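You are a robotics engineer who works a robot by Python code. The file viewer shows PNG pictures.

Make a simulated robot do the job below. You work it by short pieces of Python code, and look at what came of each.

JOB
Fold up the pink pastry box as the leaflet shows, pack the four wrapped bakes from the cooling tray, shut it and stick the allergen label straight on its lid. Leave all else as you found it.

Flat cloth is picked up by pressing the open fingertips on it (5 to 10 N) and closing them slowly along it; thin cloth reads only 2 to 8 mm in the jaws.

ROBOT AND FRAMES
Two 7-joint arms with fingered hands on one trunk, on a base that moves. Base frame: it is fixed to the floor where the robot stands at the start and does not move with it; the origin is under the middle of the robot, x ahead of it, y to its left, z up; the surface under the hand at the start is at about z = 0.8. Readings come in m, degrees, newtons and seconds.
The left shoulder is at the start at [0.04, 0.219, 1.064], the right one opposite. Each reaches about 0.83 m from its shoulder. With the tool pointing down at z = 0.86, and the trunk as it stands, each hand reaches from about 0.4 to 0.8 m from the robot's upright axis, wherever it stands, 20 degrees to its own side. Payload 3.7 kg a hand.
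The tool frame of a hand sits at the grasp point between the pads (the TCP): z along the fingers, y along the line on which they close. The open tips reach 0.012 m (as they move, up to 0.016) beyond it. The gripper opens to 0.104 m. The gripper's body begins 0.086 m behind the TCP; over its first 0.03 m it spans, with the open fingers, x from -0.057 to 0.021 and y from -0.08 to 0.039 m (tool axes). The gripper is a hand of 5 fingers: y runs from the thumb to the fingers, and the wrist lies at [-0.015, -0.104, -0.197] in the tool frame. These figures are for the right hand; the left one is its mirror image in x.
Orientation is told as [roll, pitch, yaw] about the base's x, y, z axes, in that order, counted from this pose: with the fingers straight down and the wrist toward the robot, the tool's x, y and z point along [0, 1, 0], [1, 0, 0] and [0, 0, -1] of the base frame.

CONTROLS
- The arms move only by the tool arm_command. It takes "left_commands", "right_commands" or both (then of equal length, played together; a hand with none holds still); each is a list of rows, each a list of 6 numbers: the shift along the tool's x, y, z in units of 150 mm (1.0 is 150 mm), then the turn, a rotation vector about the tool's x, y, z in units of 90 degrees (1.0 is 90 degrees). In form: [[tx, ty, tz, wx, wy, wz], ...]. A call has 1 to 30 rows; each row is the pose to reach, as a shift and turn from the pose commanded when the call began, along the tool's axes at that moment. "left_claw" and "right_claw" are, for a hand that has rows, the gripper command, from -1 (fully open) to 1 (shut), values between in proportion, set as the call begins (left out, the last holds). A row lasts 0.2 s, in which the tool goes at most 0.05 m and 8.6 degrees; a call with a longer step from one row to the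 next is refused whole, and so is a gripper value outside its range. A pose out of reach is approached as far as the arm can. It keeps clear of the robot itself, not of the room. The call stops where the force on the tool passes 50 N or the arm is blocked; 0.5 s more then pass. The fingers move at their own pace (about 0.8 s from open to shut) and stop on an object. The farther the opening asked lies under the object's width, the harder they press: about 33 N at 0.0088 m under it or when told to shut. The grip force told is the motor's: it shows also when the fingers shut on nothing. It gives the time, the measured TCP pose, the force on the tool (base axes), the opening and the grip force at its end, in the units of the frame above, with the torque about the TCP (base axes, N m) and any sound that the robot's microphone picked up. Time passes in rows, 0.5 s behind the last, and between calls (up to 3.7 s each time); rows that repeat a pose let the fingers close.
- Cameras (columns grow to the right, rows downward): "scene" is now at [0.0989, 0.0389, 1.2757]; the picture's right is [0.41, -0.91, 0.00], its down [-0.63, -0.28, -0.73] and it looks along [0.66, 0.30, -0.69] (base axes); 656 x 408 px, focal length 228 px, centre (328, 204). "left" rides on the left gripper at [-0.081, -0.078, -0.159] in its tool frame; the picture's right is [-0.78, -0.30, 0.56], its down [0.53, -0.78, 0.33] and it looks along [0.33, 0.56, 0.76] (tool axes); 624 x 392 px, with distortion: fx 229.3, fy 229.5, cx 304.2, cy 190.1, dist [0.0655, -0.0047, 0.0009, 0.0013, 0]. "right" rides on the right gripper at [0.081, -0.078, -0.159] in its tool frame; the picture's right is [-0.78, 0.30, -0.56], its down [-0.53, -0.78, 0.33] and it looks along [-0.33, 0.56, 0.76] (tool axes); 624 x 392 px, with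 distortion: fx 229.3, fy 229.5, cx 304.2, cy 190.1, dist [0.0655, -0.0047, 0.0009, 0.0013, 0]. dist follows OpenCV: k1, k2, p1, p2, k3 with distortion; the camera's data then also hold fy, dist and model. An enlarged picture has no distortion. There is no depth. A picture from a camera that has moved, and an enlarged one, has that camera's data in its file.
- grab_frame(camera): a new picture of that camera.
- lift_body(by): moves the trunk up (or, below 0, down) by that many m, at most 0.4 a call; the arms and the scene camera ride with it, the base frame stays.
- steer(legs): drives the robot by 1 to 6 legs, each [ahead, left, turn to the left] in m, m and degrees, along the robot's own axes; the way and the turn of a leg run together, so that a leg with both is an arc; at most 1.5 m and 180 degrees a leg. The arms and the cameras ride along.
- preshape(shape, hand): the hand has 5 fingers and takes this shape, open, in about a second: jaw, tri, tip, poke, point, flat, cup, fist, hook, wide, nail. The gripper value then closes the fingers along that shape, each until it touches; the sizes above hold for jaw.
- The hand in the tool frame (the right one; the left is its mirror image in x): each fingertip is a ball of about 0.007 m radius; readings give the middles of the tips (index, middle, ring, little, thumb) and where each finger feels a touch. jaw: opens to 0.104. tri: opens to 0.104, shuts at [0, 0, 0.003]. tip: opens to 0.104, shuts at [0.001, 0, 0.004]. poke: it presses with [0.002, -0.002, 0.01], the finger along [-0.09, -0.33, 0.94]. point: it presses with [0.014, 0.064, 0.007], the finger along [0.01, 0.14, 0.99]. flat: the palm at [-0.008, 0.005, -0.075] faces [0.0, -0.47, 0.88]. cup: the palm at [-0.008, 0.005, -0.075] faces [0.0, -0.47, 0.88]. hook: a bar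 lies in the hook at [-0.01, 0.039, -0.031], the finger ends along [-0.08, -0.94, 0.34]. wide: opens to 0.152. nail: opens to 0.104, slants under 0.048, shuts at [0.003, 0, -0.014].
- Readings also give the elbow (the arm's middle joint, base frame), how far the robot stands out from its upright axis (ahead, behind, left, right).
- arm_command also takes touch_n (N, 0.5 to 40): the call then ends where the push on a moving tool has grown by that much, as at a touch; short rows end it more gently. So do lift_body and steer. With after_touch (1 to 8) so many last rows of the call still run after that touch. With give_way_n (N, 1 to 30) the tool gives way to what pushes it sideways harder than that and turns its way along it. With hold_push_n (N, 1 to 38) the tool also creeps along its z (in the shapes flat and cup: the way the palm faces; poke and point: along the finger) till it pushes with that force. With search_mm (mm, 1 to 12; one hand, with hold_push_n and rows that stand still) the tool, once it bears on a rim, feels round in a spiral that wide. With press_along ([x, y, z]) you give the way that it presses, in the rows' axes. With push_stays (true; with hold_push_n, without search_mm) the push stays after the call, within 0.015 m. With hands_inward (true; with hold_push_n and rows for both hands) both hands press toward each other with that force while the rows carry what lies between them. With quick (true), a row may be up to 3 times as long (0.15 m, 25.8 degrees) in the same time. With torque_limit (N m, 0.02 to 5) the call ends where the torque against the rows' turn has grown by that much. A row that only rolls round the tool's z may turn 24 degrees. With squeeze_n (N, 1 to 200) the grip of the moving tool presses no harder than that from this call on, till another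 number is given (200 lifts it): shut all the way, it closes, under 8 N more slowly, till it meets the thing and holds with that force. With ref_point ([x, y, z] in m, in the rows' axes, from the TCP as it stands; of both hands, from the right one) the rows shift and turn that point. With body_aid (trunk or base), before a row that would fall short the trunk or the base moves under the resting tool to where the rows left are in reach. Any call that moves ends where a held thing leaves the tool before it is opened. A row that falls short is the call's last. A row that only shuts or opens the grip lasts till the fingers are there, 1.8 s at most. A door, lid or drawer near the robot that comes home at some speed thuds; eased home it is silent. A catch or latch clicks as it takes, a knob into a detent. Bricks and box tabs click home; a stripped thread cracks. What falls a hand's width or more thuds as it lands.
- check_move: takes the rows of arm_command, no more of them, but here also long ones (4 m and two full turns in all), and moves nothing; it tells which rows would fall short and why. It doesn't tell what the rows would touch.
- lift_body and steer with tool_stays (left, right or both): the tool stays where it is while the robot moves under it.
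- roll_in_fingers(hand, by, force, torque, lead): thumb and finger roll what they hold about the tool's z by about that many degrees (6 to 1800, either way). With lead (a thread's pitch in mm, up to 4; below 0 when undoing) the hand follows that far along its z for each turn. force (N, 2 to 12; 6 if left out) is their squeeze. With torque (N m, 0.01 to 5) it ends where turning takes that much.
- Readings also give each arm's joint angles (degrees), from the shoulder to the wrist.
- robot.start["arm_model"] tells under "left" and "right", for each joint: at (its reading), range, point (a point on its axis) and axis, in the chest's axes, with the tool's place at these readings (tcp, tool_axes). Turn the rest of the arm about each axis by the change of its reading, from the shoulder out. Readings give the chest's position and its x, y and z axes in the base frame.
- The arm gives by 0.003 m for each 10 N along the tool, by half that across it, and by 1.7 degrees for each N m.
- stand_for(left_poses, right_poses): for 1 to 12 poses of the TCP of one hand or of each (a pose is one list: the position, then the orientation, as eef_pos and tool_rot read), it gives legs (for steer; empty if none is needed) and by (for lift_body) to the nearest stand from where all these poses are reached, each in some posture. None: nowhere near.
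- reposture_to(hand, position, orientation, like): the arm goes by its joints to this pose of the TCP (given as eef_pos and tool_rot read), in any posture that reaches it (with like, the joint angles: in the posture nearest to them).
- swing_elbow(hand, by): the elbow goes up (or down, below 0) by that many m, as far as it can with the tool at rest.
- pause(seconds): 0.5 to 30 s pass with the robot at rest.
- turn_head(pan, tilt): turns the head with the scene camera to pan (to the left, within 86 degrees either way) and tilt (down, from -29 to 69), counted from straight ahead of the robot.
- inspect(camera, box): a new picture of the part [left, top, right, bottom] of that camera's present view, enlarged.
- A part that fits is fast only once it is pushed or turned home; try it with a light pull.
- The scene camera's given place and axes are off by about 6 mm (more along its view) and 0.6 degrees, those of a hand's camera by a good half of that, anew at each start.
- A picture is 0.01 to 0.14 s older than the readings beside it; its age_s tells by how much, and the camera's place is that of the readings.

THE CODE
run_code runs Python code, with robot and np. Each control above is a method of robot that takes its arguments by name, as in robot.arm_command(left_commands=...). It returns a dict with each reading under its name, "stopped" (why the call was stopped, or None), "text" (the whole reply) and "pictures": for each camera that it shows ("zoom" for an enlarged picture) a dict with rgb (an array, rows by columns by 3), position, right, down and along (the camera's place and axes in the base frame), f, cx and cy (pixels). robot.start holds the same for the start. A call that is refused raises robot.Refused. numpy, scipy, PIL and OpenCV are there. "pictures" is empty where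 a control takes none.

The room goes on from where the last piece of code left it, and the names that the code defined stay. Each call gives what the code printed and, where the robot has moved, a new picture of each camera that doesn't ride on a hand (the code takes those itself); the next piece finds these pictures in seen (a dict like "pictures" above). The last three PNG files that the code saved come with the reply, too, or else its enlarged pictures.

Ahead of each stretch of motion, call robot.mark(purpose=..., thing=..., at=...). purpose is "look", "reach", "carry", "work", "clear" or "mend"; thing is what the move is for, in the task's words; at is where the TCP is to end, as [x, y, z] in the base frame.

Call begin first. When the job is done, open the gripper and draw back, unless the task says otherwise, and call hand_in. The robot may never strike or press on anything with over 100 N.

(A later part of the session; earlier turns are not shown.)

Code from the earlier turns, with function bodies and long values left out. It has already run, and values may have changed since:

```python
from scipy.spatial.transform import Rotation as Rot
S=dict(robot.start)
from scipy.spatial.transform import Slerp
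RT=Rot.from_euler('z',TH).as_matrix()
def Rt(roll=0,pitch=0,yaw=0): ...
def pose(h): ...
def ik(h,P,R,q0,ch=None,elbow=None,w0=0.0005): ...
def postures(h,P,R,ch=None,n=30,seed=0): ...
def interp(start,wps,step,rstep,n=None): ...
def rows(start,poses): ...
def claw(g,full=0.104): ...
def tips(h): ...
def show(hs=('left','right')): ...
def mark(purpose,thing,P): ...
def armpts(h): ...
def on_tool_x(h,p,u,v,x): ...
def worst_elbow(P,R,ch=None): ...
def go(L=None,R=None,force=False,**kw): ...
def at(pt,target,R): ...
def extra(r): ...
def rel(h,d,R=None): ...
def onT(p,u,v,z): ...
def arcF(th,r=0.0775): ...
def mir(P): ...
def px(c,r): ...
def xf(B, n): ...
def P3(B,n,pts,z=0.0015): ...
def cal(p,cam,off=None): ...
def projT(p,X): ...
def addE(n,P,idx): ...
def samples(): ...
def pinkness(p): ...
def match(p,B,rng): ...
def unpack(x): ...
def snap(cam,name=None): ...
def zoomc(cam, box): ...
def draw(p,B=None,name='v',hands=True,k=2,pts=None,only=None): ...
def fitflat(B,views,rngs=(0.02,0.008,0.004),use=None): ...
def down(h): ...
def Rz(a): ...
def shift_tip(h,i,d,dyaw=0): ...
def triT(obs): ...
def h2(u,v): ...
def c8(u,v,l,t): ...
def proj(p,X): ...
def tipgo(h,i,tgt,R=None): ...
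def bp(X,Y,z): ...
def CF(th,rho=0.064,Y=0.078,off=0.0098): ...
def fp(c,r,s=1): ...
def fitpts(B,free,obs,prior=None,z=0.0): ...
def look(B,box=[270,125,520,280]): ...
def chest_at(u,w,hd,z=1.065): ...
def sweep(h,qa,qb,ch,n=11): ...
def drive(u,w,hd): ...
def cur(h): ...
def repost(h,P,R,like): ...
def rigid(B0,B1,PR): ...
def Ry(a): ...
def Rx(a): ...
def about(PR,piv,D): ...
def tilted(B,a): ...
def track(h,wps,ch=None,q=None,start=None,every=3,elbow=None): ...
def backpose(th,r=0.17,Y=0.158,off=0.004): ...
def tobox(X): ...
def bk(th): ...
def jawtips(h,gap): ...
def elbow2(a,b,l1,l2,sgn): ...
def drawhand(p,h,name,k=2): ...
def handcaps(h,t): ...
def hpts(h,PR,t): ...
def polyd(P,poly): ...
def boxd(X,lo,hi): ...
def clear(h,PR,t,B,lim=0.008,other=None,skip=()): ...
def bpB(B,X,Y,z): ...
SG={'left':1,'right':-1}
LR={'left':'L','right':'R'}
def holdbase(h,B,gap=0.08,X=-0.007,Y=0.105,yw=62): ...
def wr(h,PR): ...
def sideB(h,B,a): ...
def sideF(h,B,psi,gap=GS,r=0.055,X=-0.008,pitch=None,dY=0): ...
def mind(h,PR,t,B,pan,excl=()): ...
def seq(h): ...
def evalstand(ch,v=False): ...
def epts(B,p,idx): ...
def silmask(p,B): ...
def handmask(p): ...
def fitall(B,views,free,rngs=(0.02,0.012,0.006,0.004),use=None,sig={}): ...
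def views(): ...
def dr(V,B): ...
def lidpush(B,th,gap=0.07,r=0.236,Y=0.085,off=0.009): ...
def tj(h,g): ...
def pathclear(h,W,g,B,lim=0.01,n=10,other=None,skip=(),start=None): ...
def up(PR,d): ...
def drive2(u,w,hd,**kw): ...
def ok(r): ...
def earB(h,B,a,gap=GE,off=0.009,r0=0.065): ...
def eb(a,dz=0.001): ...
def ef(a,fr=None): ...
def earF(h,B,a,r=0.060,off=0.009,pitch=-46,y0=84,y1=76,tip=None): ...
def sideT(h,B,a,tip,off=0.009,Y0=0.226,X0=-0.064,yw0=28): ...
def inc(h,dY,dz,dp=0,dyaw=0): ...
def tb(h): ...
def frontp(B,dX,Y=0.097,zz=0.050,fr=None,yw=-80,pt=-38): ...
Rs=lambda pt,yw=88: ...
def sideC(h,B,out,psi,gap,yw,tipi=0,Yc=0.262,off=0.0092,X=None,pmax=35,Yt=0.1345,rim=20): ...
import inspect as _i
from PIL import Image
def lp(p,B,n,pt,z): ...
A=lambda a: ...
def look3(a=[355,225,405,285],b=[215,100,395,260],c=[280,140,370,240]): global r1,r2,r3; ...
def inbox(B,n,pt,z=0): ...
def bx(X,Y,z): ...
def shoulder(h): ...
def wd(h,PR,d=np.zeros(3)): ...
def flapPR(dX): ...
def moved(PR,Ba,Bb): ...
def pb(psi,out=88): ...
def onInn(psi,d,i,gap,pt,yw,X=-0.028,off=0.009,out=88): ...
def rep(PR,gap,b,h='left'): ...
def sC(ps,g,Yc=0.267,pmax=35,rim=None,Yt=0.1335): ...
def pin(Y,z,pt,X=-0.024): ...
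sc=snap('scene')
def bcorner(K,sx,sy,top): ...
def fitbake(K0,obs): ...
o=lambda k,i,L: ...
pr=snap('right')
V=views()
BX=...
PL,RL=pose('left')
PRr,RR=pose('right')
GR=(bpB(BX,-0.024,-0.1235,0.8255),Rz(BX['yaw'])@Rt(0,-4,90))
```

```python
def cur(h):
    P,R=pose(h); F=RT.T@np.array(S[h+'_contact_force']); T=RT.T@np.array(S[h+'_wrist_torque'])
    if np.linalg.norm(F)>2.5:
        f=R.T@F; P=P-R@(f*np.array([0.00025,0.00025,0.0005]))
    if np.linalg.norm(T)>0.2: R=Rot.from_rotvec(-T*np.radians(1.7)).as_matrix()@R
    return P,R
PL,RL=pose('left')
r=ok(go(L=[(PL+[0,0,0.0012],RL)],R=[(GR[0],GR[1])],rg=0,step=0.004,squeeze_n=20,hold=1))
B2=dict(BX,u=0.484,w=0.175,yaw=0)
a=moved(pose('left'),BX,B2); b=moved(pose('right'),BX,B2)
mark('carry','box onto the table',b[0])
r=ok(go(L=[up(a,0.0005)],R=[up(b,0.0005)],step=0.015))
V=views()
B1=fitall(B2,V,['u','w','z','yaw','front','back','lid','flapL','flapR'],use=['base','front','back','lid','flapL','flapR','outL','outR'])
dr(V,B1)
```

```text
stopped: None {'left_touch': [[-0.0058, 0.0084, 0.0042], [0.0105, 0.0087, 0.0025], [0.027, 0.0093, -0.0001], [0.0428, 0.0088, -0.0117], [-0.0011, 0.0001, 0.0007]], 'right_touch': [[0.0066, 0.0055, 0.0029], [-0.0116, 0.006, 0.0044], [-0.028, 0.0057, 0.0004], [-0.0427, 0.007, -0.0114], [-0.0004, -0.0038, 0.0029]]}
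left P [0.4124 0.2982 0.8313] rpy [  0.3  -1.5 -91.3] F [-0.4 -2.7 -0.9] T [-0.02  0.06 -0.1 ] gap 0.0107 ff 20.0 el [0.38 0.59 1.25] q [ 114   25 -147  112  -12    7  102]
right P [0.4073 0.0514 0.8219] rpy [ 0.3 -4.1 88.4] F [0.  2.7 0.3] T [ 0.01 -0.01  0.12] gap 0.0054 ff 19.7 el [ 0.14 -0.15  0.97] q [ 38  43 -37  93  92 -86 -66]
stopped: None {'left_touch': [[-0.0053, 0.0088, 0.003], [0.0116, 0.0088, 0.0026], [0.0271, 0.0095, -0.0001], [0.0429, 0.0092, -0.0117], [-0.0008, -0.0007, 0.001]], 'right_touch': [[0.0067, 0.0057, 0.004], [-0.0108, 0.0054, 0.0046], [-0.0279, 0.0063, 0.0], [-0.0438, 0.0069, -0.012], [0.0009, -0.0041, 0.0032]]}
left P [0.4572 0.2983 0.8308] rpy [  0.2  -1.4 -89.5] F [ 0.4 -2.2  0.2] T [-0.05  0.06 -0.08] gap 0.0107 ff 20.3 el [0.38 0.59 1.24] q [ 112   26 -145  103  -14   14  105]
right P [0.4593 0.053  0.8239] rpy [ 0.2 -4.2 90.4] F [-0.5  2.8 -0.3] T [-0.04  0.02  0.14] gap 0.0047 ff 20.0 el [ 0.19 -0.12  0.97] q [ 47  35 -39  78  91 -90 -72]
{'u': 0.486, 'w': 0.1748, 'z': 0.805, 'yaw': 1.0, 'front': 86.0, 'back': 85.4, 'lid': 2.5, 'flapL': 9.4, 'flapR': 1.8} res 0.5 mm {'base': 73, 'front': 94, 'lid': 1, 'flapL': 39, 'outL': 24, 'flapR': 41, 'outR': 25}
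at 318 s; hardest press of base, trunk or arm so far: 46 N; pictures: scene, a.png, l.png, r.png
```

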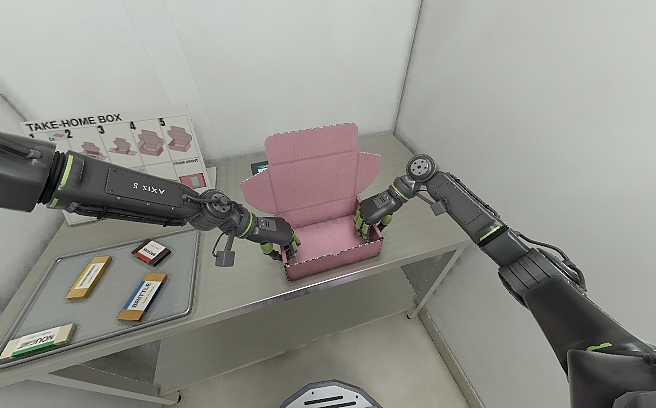

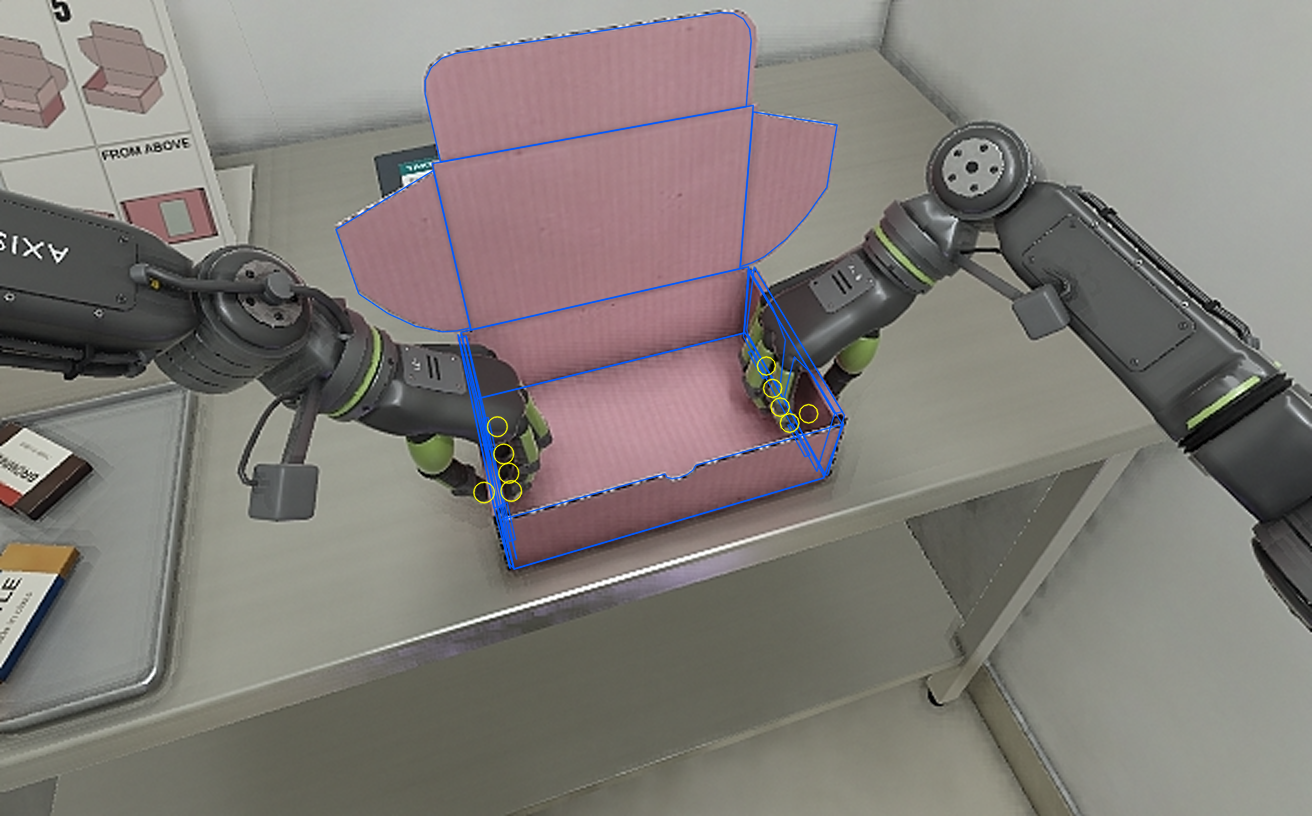

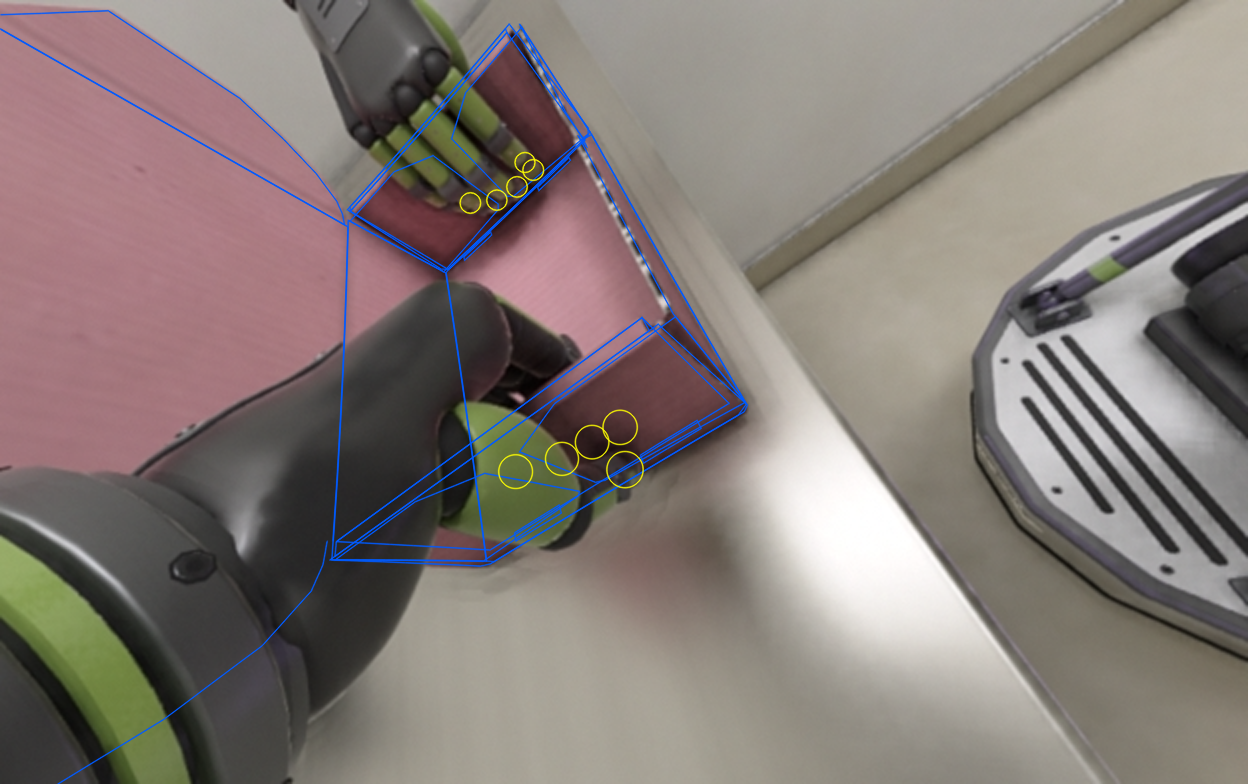

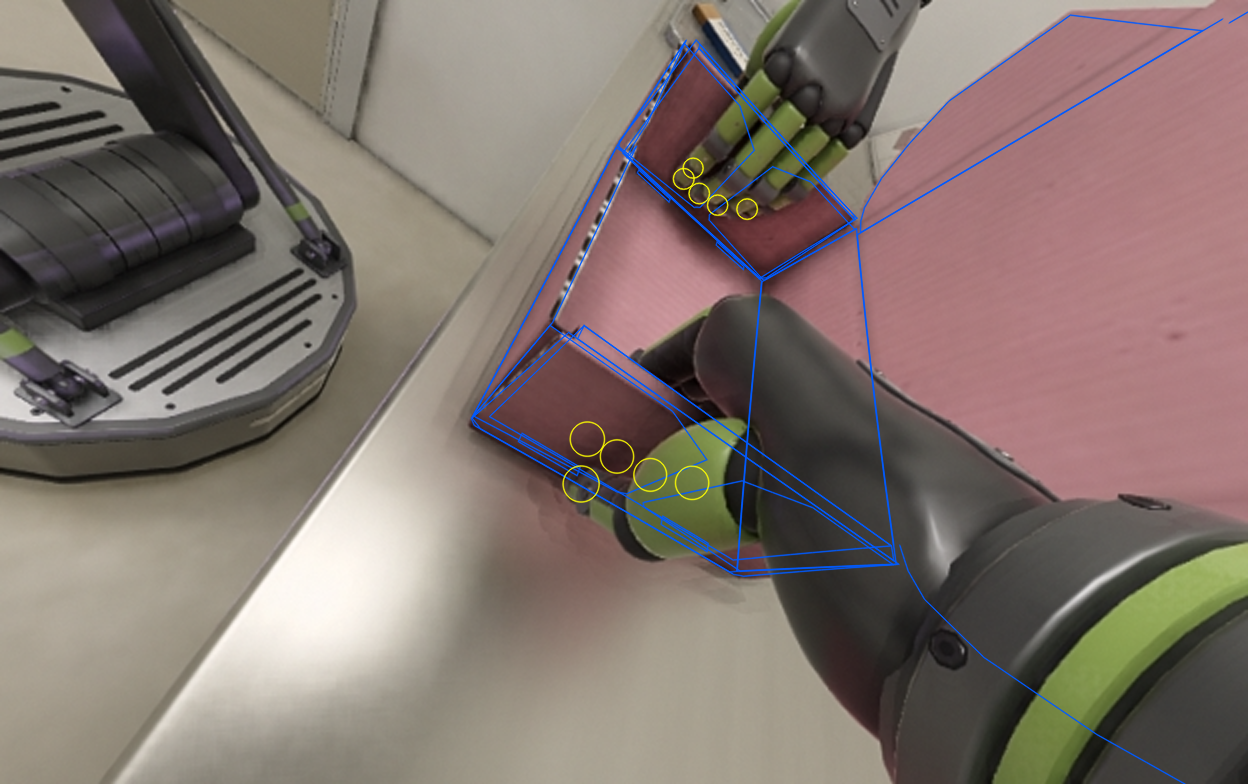

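```python
BX=dict(B1,z=0.8015,lid=2.0,flapR=1.5)
def shake(h,yaw,tilt):
    s=SG[h]; a=np.radians(-s*yaw); t=np.radians(tilt)
    z=np.array([np.cos(t)*np.cos(a),np.cos(t)*np.sin(a),-np.sin(t)]); x=-s*np.array([np.sin(t)*np.cos(a),np.sin(t)*np.sin(a),np.cos(t)])
    return np.c_[x,np.cross(z,x),z]
def flapP(h,B,phi,gap,yaw=42,tilt=15,hh=0.058,v=0.236,off=0.0095,dX=0):
    s=SG[h]; n='flap'+LR[h]; b=dict(B); b[n]=phi
    c=P3(b,n,(v,s*(0.113+hh)),-off)[0]+Rz(B['yaw'])@np.array([dX,0,0])
    return at(tj(h,gap)[1],c,Rz(B['yaw'])@shake(h,yaw,tilt)),b
GF=0.08; tF=tj('right',GF); oL=('left',cur('left'),tj('left',0.008))
for phi in (-12,1.5,20,40,60,80,100,118):
    PR,b=flapP('right',BX,phi,GF); 
    if phi<0: b=BX
    print(phi,np.round(PR[0],3),wr('right',PR),clear('right',PR,tF,b,lim=0.012,other=oL))
R0=cur('right')[1]; print(np.degrees(Rot.from_matrix(PR[1]@R0.T).magnitude()))
```

```text
-12 [0.567 0.043 0.968] [ 0.354 -0.014  1.005] little2/flapR:2 ring2/flapR:5 middle2/flapR:8 index2/flapR:9 index1/flapR:12
1.5 [0.553 0.039 0.969] [ 0.34  -0.017  1.005] ring2/flapR:-6 middle2/flapR:-4 index2/flapR:-2 little2/flapR:9
20 [0.534 0.039 0.97 ] [ 0.321 -0.017  1.006] ring2/flapR:-2 middle2/flapR:0 index2/flapR:1 little2/flapR:10
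40 [0.515 0.046 0.971] [ 0.302 -0.01   1.007] index2/flapR:0 middle2/flapR:1 ring2/flapR:1
60 [0.499 0.059 0.971] [0.286 0.003 1.008] index2/flapR:-1 middle2/flapR:0 ring2/flapR:4
80 [0.489 0.077 0.972] [0.276 0.02  1.008] index2/flapR:-2 middle2/flapR:0 ring2/flapR:6
100 [0.486 0.097 0.972] [0.273 0.041 1.008] index2/flapR:-2 middle2/flapR:0 ring2/flapR:7
118 [0.488 0.115 0.972] [0.275 0.059 1.008] index2/flapR:-3 middle2/flapR:1 ring2/flapR:8
144.0156276374745
at 318 s; hardest press of base, trunk or arm so far: 46 N; pictures: none, as the robot has not moved
```

```python
def viaW(h,A,B_,n=6,bulge=(0,0,0)):
    o=np.array([0.015*SG[h],-0.104,-0.197]); wa=A[0]+A[1]@o; wb=B_[0]+B_[1]@o; sl=Slerp([0,1],Rot.from_matrix([A[1],B_[1]])); out=[]
    for s in np.linspace(0,1,n+1)[1:]:
        R=sl(s).as_matrix(); out.append((wa+(wb-wa)*s+np.array(bulge)*np.sin(np.pi*s)-R@o,R))
    return out
P,R=cur('right')
U1=(P+[0,-0.002,0.072],R)
Fa=flapP('right',BX,-9,GF,hh=0.094)[0]; Fb=flapP('right',BX,-8,GF,hh=0.062)[0]
WR=[U1]+viaW('right',U1,Fa,6,(-0.02,-0.01,0.0))+[Fb]
for w in WR: print(np.round(w[0],3),wr('right',w),wd('right',w),np.round(worst_elbow(*w),3))
pathclear('right',WR[1:],GF,BX,lim=0.012,n=20,other=oL,start=U1)
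pathclear('right',WR[:1],0.04,BX,lim=0.012,n=5)
r=go(R=WR,check=True,step=0.03)
```

```text
[0.459 0.05  0.896] [0.578 0.054 1.085] 0.565 [-0.05   0.054]
[ 0.475 -0.02   0.862] [0.531 0.031 1.072] 0.522 [-0.104  0.031]
[ 0.508 -0.068  0.85 ] [0.487 0.01  1.058] 0.483 [-0.143  0.01 ]
[ 0.546 -0.086  0.861] [ 0.448 -0.008  1.045] 0.451 [-0.17  -0.008]
[ 0.577 -0.076  0.889] [ 0.413 -0.024  1.032] 0.425 [-0.19  -0.024]
[ 0.588 -0.042  0.928] [ 0.384 -0.038  1.018] 0.406 [-0.204 -0.038]
[0.57  0.006 0.968] [ 0.357 -0.05   1.005] 0.39 [-0.214 -0.05 ]
[0.563 0.037 0.968] [ 0.35  -0.019  1.005] 0.374 [-0.208 -0.019]
r 0 [0.464 0.028 0.885] cuff/tuck:-14 ring2/outR:-4 ring2/rimR:-4 ring2/innR:-1 ring2/earFR:1 ring2/front:4 cuff/lid:6
r 1 [0.469 0.006 0.874] cuff/tuck:1 little2/outR:5 little2/rimR:5 little2/earFR:10 little2/innR:11 little2/front:12
r 13 [ 0.582 -0.062  0.906] thumb2/flapR:11
r 14 [ 0.585 -0.051  0.918] thumb2/flapR:0
r 15 [ 0.587 -0.039  0.931] thumb2/flapR:-2
r 16 [ 0.581 -0.024  0.943] thumb2/flapR:9
r 19 [0.563 0.037 0.968] ring2/flapR:4 little2/flapR:6 index2/flapR:7 middle2/flapR:7
r 0 [0.459 0.052 0.839] cuff/flapR:-36 cuff/lid:-32 cuff/tuck:-26 middle1/front:-10 thumb1/outR:-10 ring1/front:-9 thenar/outR:-9
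r 1 [0.459 0.051 0.853] cuff/lid:-27 cuff/flapR:-27 cuff/tuck:-26 thumb1/outR:-10 thumb2/outR:-9 thumb1/rimR:-8 thumb1/earBR:-7
r 2 [0.459 0.051 0.867] cuff/tuck:-26 cuff/lid:-19 cuff/flapR:-17 thumb1/outR:-9 thumb2/outR:-9 thumb1/rimR:-9 thumb2/rimR:-7
r 3 [0.459 0.051 0.882] cuff/tuck:-25 cuff/lid:-10 thumb2/outR:-9 cuff/flapR:-8 thumb2/rimR:-8 middle2/rimR:-4 middle2/innR:-4
r 4 [0.459 0.05  0.896] cuff/tuck:-24 cuff/lid:-1 thumb2/outR:1 thumb2/rimR:1 cuff/flapR:2 thumb2/innR:3 index2/outR:5
23 every row is in reach
right fingertips at the last pose, as now bent (base frame): [[0.448, 0.076, 0.975], [0.443, 0.077, 0.959], [0.435, 0.08, 0.944], [0.42, 0.087, 0.934], [0.456, 0.093, 0.97]]
at 318 s; hardest press of base, trunk or arm so far: 46 N; pictures: scene
```

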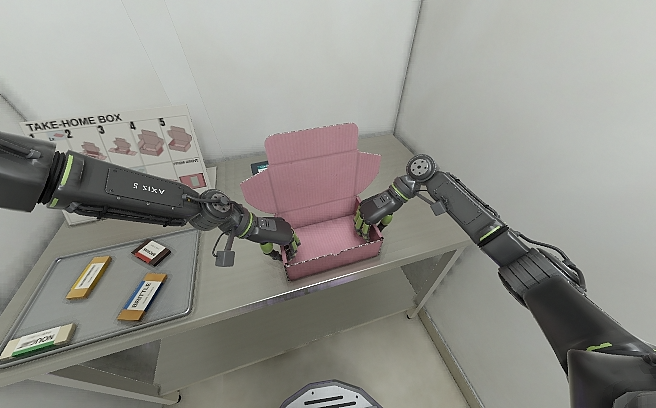

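```python
R0=np.array([[0,1,0],[1,0,0],[0,0,-1.]]).T
import types,dis
used={}
def names(co):
    s={i.argval for i in dis.get_instructions(co) if i.opname=='LOAD_GLOBAL'}
    for k in co.co_consts:
        if isinstance(k,types.CodeType): s|=names(k)
    return s
for n,f in list(globals().items()):
    if isinstance(f,types.FunctionType) and f.__globals__ is globals():
        for k in names(f.__code__):
            if k in globals() and not callable(globals()[k]) and not isinstance(globals()[k],types.ModuleType): used.setdefault(k,[]).append(n)
print({k:v[:4] for k,v in used.items()})
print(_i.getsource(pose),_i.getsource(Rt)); show()
```

```text
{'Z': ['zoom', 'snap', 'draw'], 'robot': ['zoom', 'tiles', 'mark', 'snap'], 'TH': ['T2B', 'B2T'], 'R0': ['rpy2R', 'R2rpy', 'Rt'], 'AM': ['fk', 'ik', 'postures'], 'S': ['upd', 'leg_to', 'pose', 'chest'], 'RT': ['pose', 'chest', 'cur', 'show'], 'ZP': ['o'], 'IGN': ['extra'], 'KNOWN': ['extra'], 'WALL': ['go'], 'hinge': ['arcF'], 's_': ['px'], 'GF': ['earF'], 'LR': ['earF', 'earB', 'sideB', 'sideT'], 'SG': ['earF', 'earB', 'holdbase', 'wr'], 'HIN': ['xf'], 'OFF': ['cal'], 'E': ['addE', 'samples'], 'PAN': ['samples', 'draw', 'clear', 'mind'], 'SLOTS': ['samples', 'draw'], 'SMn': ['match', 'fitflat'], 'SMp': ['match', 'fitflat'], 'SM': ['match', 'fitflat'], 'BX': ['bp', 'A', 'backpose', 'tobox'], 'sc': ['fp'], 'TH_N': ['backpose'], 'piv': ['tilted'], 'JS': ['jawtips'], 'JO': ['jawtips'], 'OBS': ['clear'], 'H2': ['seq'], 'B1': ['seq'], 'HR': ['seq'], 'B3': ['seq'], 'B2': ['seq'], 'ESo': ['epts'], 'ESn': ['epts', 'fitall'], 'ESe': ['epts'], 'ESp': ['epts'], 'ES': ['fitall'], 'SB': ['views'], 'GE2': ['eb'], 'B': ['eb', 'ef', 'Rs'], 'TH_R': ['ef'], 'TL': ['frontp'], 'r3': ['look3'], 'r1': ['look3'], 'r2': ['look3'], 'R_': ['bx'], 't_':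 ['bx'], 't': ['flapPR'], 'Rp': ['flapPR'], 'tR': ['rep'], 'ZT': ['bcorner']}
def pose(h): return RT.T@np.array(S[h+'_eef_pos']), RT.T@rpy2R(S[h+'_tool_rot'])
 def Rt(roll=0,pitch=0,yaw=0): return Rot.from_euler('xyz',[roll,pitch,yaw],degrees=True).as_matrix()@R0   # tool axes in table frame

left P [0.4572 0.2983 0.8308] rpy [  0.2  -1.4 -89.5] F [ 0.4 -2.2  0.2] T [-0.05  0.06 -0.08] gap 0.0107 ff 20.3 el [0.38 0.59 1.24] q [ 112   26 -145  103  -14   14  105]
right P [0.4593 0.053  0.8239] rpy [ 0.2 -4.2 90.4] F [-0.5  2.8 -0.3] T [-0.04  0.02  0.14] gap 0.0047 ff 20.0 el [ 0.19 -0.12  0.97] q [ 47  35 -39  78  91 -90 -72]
at 318 s; hardest press of base, trunk or arm so far: 46 N; pictures: none, as the robot has not moved
```

```python
oL=('left',cur('left'),tj('left',0.008))
P,R=cur('right')
U1=(P+[0,-0.002,0.074],R)
Fa=flapP('right',BX,-9,GF,hh=0.094)[0]; Fb=flapP('right',BX,-8,GF,hh=0.062)[0]
print(np.degrees(Rot.from_matrix(Fa[1]@R.T).magnitude()))
WR=[U1]+viaW('right',U1,Fa,6,(-0.035,-0.035,0.025))+[Fb]
for w in WR: print(np.round(w[0],3),wr('right',w),wd('right',w),np.round(worst_elbow(*w),3))
pathclear('right',WR[1:],GF,BX,lim=0.012,n=20,other=oL,start=U1)
pathclear('right',WR[:1],0.04,BX,lim=0.012,n=5)
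r=go(R=WR,check=True,step=0.03)
for phi in (20,60,100,118):
    PR,b=flapP('right',BX,phi,GF); print(phi,clear('right',PR,tF,b,lim=0.015,other=oL))
```

```text
144.0156276374745
[0.459 0.05  0.898] [ 0.476 -0.068  1.087] 0.487 [-0.176 -0.068]
[0.449 0.079 0.932] [ 0.439 -0.082  1.086] 0.457 [-0.198 -0.082]
[0.457 0.092 0.967] [ 0.406 -0.092  1.081] 0.432 [-0.212 -0.092]
[0.482 0.09  0.993] [ 0.381 -0.094  1.071] 0.412 [-0.22  -0.094]
[0.516 0.072 1.004] [ 0.366 -0.086  1.054] 0.398 [-0.222 -0.086]
[0.549 0.043 0.996] [ 0.359 -0.071  1.031] 0.392 [-0.22  -0.071]
[0.57  0.006 0.968] [ 0.357 -0.05   1.005] 0.39 [-0.214 -0.05 ]
[0.563 0.037 0.968] [ 0.35  -0.019  1.005] 0.374 [-0.208 -0.019]
r 11 [0.509 0.075 1.002] ring2/flapR:5 ring2/lid:9 little2/flapR:9 ring1/flapR:10 middle2/flapR:11 middle2/lid:12
r 12 [0.52  0.068 1.003] ring2/flapR:-2 middle2/flapR:2 little2/flapR:3 middle2/lid:4 ring1/flapR:7 index2/lid:8 little1/flapR:8
r 13 [0.53  0.059 1.001] ring2/flapR:-9 middle2/flapR:-7 little2/flapR:-3 index2/flapR:-2 index2/lid:3 ring1/flapR:3 little1/flapR:8
r 14 [0.54  0.05  0.998] little2/flapR:-8 index2/flapR:-5 ring2/flapR:-4 middle2/flapR:-3 ring1/flapR:4 middle1/flapR:9
r 15 [0.55  0.04  0.994] little2/flapR:-1 ring2/flapR:2 index2/flapR:3 middle2/flapR:3 middle1/flapR:11
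r 16 [0.557 0.029 0.985] index2/flapR:7 middle2/flapR:8 ring2/flapR:8 little2/flapR:11
r 19 [0.563 0.037 0.968] ring2/flapR:4 little2/flapR:6 index2/flapR:7 middle2/flapR:7
23 every row is in reach
right fingertips at the last pose, as now bent (base frame): [[0.538, 0.203, 0.974], [0.537, 0.199, 0.958], [0.533, 0.192, 0.942], [0.526, 0.178, 0.931], [0.521, 0.211, 0.969]]
20 ring2/flapR:-2 middle2/flapR:0 index2/flapR:1 little2/flapR:10
60 index2/flapR:-1 middle2/flapR:0 ring2/flapR:4
100 index2/flapR:-2 middle2/flapR:0 ring2/flapR:7
118 index2/flapR:-3 middle2/flapR:1 ring2/flapR:8
at 318 s; hardest press of base, trunk or arm so far: 46 N; pictures: scene
```

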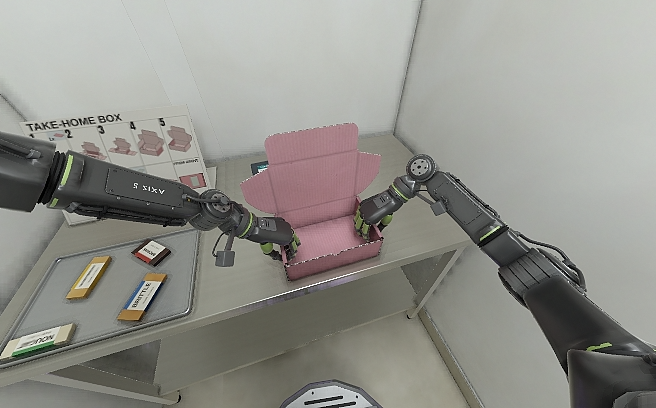

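```python
Fa0=up(Fa,[-0.05,-0.006,0])
WR=[U1]+viaW('right',U1,Fa0,6,(-0.012,-0.022,0.0))+[Fa,Fb]
for w in WR: print(np.round(w[0],3),wr('right',w),wd('right',w),np.round(worst_elbow(*w),3))
pathclear('right',WR[1:],GF,BX,lim=0.012,n=24,other=oL,start=U1)
r=go(R=WR,check=True,step=0.03)
```

```text
[0.459 0.05  0.898] [ 0.476 -0.068  1.087] 0.487 [-0.176 -0.068]
[0.452 0.085 0.919] [ 0.442 -0.077  1.073] 0.46 [-0.194 -0.077]
[0.461 0.102 0.945] [ 0.409 -0.083  1.06 ] 0.434 [-0.208 -0.083]
[0.48  0.1   0.968] [ 0.379 -0.084  1.046] 0.411 [-0.218 -0.084]
[0.503 0.079 0.983] [ 0.353 -0.079  1.032] 0.389 [-0.223 -0.079]
[0.518 0.044 0.984] [ 0.329 -0.069  1.018] 0.369 [-0.226 -0.069]
[0.52  0.    0.968] [ 0.307 -0.056  1.005] 0.35 [-0.228 -0.056]
[0.57  0.006 0.968] [ 0.357 -0.05   1.005] 0.39 [-0.214 -0.05 ]
[0.563 0.037 0.968] [ 0.35  -0.019  1.005] 0.374 [-0.208 -0.019]
r 13 [0.502 0.079 0.983] ring1/flapR:10 ring2/flapR:12
r 14 [0.507 0.069 0.983] ring1/flapR:9 middle1/flapR:10 ring2/flapR:11
r 15 [0.512 0.059 0.983] middle1/flapR:9 ring1/flapR:10 ring2/flapR:10 middle2/flapR:11
r 16 [0.516 0.049 0.983] middle2/flapR:9 middle1/flapR:9 ring2/flapR:9 index2/flapR:11
r 17 [0.519 0.038 0.981] middle2/flapR:8 index2/flapR:9 ring2/flapR:9
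r 18 [0.519 0.025 0.977] index2/flapR:10 middle2/flapR:10
r 23 [0.563 0.037 0.968] ring2/flapR:4 little2/flapR:6 index2/flapR:7 middle2/flapR:7
25 every row is in reach
right fingertips at the last pose, as now bent (base frame): [[0.538, 0.203, 0.974], [0.537, 0.199, 0.958], [0.533, 0.192, 0.942], [0.526, 0.178, 0.931], [0.521, 0.211, 0.969]]
at 318 s; hardest press of base, trunk or arm so far: 46 N; pictures: scene
```

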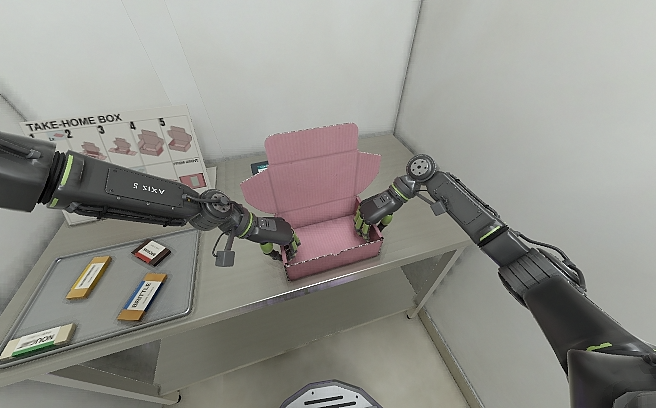

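```python
mark('carry','box onto the table',pose('right')[0]+[0,0,-0.003])
r=ok(go(L=rel('left',[0,0.001,-0.008]),R=rel('right',[0,-0.001,-0.003]),step=0.004,squeeze_n=200,quiet=True))
r=ok(go(L=rel('left',[0,0,0]),hold=2,hold_push_n=28,press_along=down('left'),push_stays=True))
WR=[U1]+viaW('right',U1,Fa0,6,(-0.018,-0.025,0.0))+[Fa,Fb]
mark('reach','right flap of the lid',Fb[0])
P,R=cur('right')
r=ok(go(R=[(P+[0,-0.001,0.0],R),(P+[0,-0.0015,0.001],R)],rg=0.04,step=0.0012,quiet=True))
r=ok(go(R=[U1],step=0.025,quiet=True))
r=ok(go(R=WR[1:],rg=GF,step=0.03))
V=views()
B1=fitall(BX,V,['u','w','z','yaw','front','back','lid','flapL','flapR'],use=['base','front','back','lid','flapL','flapR','outL','outR'])
dr(V,B1)
```

```text
stopped: None {'left_touch': [[-0.0051, 0.0092, 0.004], [0.0121, 0.0093, 0.0029], [0.0274, 0.0089, -0.0005], [0.043, 0.0094, -0.0116], [-0.0008, -0.0002, 0.0013]], 'right_touch': [[0.0064, 0.0065, 0.0028], [-0.0107, 0.006, 0.004], [-0.0276, 0.0061, 0.0001], [-0.043, 0.0061, -0.0113], [-0.0004, -0.0038, 0.0037]]}
stopped: None {'left_mean force': [-2.9, -2.13, 22.74], 'left_still pressing with': 28, 'left_touch': [[0.0005, 0.009, 0.0035], [0.0096, 0.0096, 0.0017], [0.0278, 0.0086, 0.0003], [0.0436, 0.0092, -0.012], [-0.001, -0.0004, 0.0012]], 'right_mean force': [-1.14, 4.25, 0.08], 'right_touch': [[0.0058, 0.0066, 0.0023], [-0.0112, 0.0055, 0.0033], [-0.0283, 0.0053, 0.0], [-0.044, 0.007, -0.0122], [0.0003, -0.0034, 0.0032]]}
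left P [0.4576 0.2978 0.8269] rpy [  0.6  -1.8 -90.1] F [-4.   0.6 26.7] T [-0.09 -0.11 -0.41] gap 0.0101 ff 33.0 el [0.38 0.6  1.23] q [ 111   26 -144  102  -14   14  103]
stopped: None {'left_still pressing with': 28, 'left_touch': [[-0.0016, 0.0096, 0.0038], [0.0104, 0.0093, 0.0016], [0.0272, 0.0081, 0.0002], [0.0427, 0.0086, -0.0111], [-0.0014, -0.0005, 0.0011]]}
stopped: None {'left_still pressing with': 28, 'left_touch': [[-0.0013, 0.009, 0.0028], [0.0104, 0.0092, 0.0016], [0.0271, 0.0085, -0.0001], [0.0428, 0.0077, -0.0118], [-0.0017, 0.0, 0.0017]]}
stopped: None {'left_still pressing with': 28, 'left_touch': [[-0.0011, 0.0088, 0.0035], [0.0109, 0.0091, 0.0027], [0.027, 0.0087, -0.0006], [0.043, 0.0085, -0.0125], [-0.0002, -0.0003, 0.0007]], 'right_touch': [[0.0088, 0.0419, -0.0192], None, None, None, None]}
right P [0.5608 0.0378 0.9701] rpy [ 75.1   0.3 -46.9] F [ 0.5 -0.4  0.2] T [ 0.02 -0.02 -0.01] gap 0.0789 ff 0.1 el [ 0.1  -0.01  0.85] q [ 16  15  -3 112  25 -48  76]
{'u': 0.4868, 'w': 0.1746, 'z': 0.8015, 'yaw': 1.3, 'front': 87.2, 'back': 86.1, 'lid': 1.6, 'flapL': 4.9, 'flapR': 0.0} res 0.7 mm {'base': 38, 'front': 59, 'flapL': 24, 'outL': 14, 'flapR': 39, 'outR': 55}
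at 327 s; hardest press of base, trunk or arm so far: 46 N; pictures: scene, a.png, l.png, r.png
```

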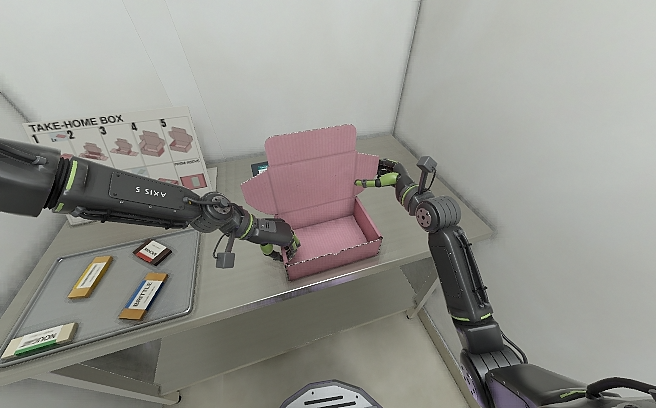

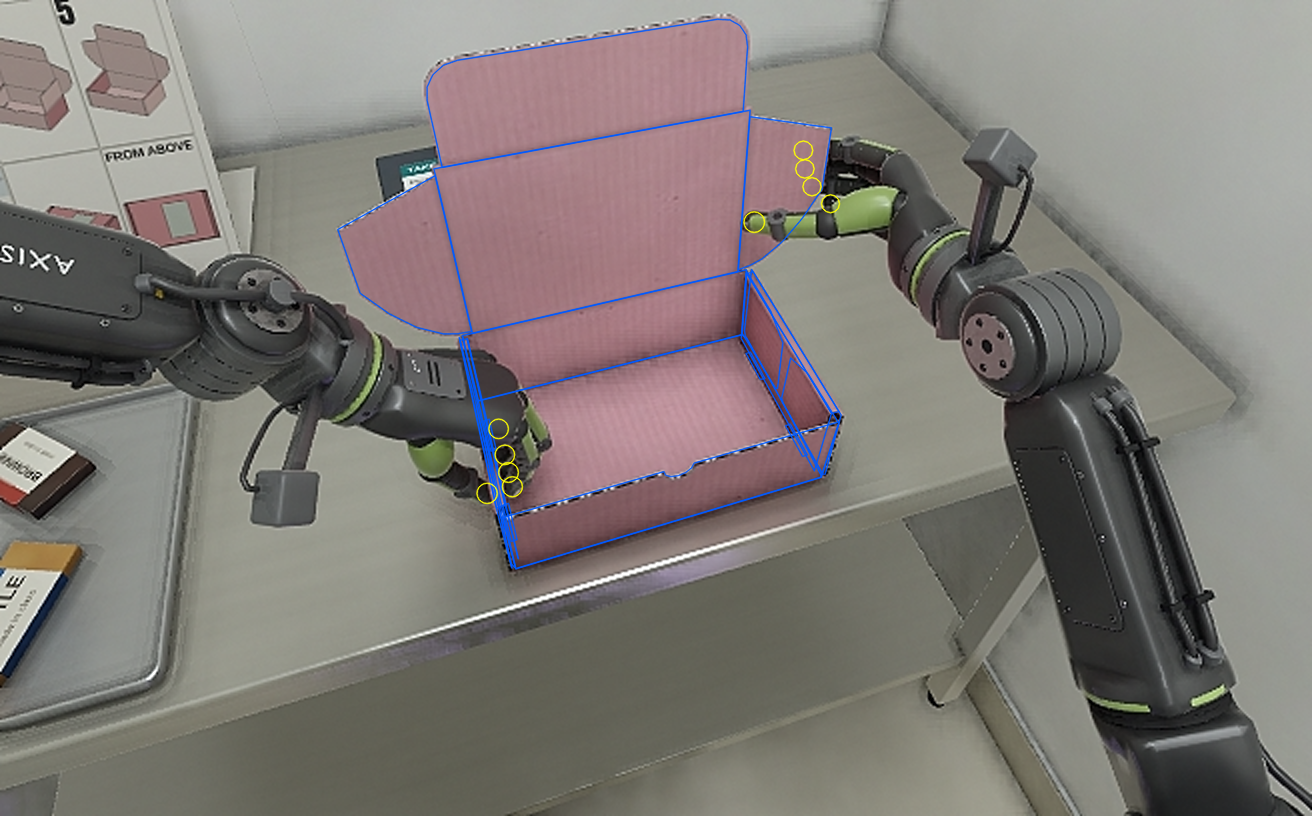

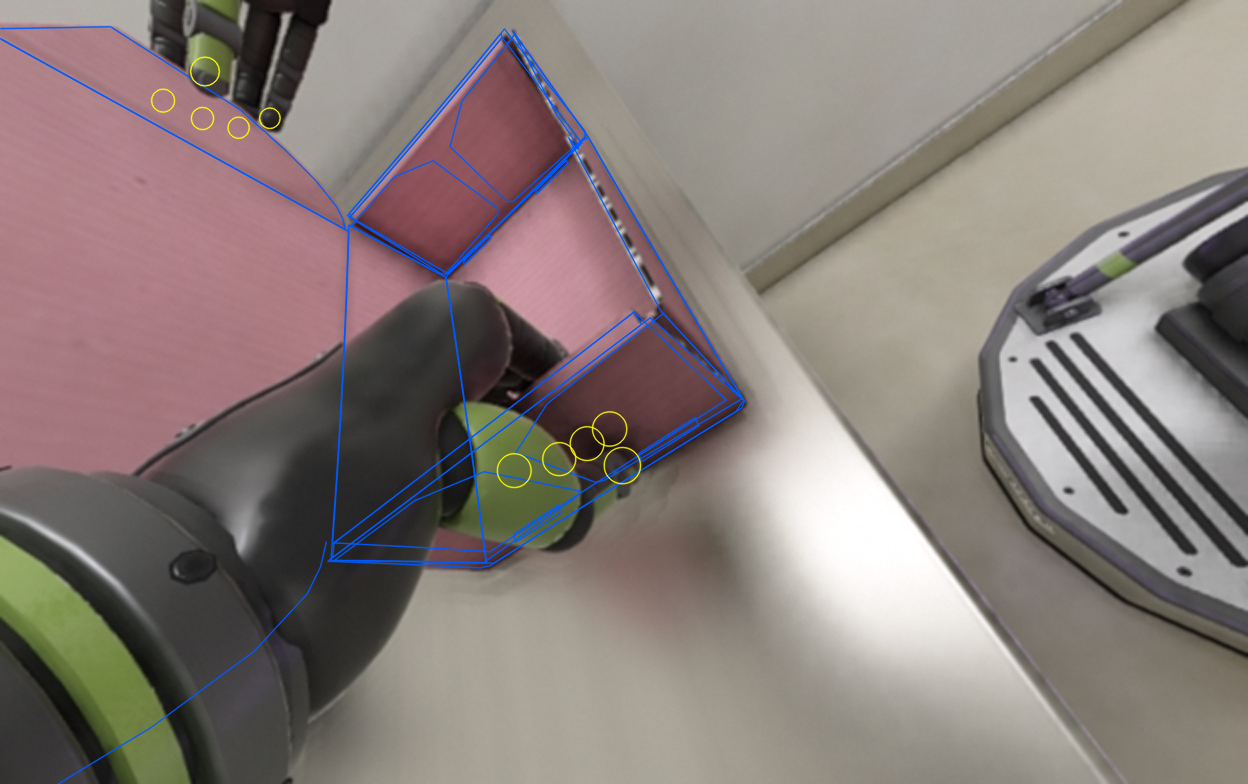

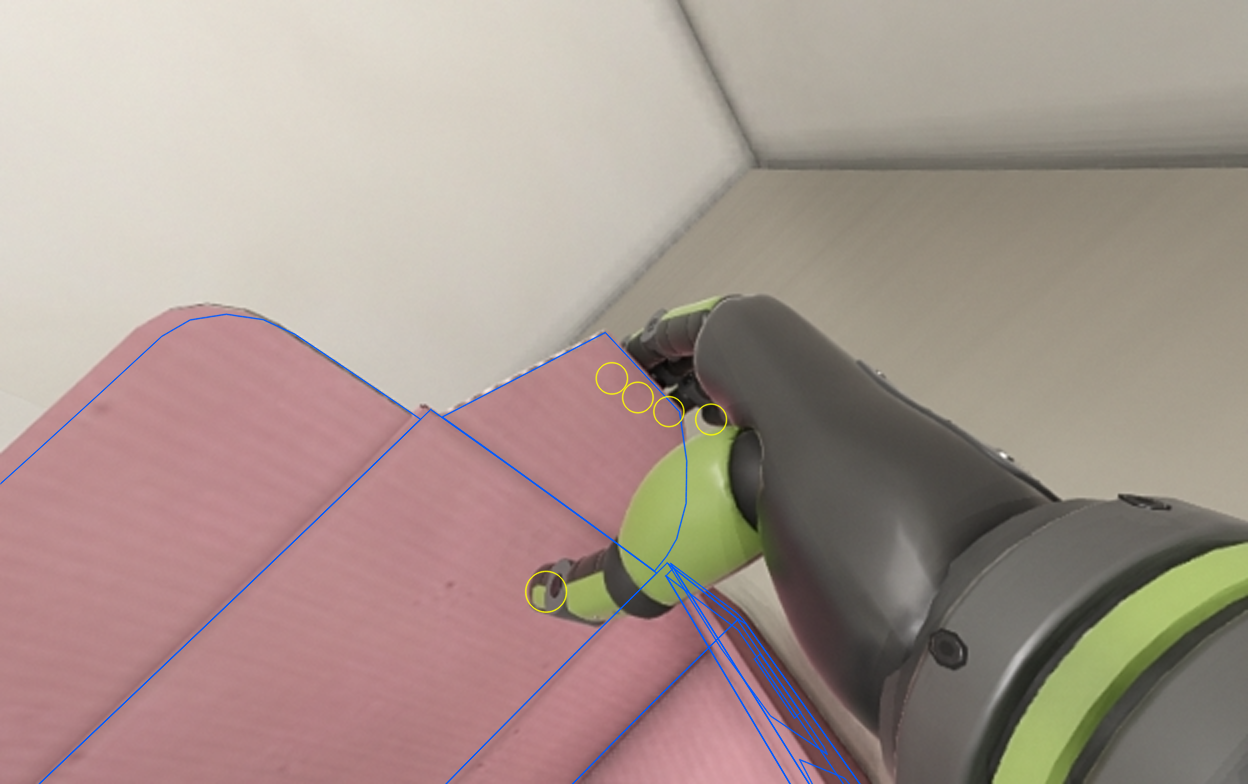

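```python
BX=dict(B1,flapL=8)
W=[up(flapP('right',BX,phi,GF,hh=0.058,dX=0.003)[0],-0.00004*phi) for phi in (5,15,30,45,60,75)]
mark('work','right flap of the lid',W[-1][0])
r=ok(go(R=W,step=0.012))
V=views()
B1=fitall(dict(BX,flapR=75,lid=5),V,['u','w','yaw','lid','flapR'],use=['base','front','back','lid','flapL','flapR','outL','outR'])
dr(V,B1)
```

```text
stopped: None {'left_still pressing with': 28, 'left_touch': [[-0.0013, 0.0088, 0.0026], [0.0097, 0.0095, 0.0016], [0.0272, 0.0081, -0.0006], [0.0431, 0.0079, -0.0117], [-0.0006, -0.0005, 0.0008]], 'right_touch': [[0.0057, 0.0404, 0.0051], [-0.0115, 0.0426, 0.0051], [-0.0287, 0.0419, 0.0011], None, None]}
right P [0.4976 0.0723 0.9688] rpy [ 74.9  -0.4 -46.9] F [ 0.4 -2.7  0.8] T [-0.07 -0.05 -0.06] gap 0.0805 ff 0.1 el [0.05 0.01 0.84] q [  4  13  -3 126  19 -51  79]
{'u': 0.4872, 'w': 0.1768, 'yaw': 2.1, 'lid': 6.8, 'flapR': 58.5} res 0.8 mm {'base': 59, 'front': 66, 'lid': 2, 'flapL': 19, 'outL': 14, 'flapR': 32, 'outR': 9}
at 329 s; hardest press of base, trunk or arm so far: 46 N; pictures: scene, a.png, l.png, r.png
```

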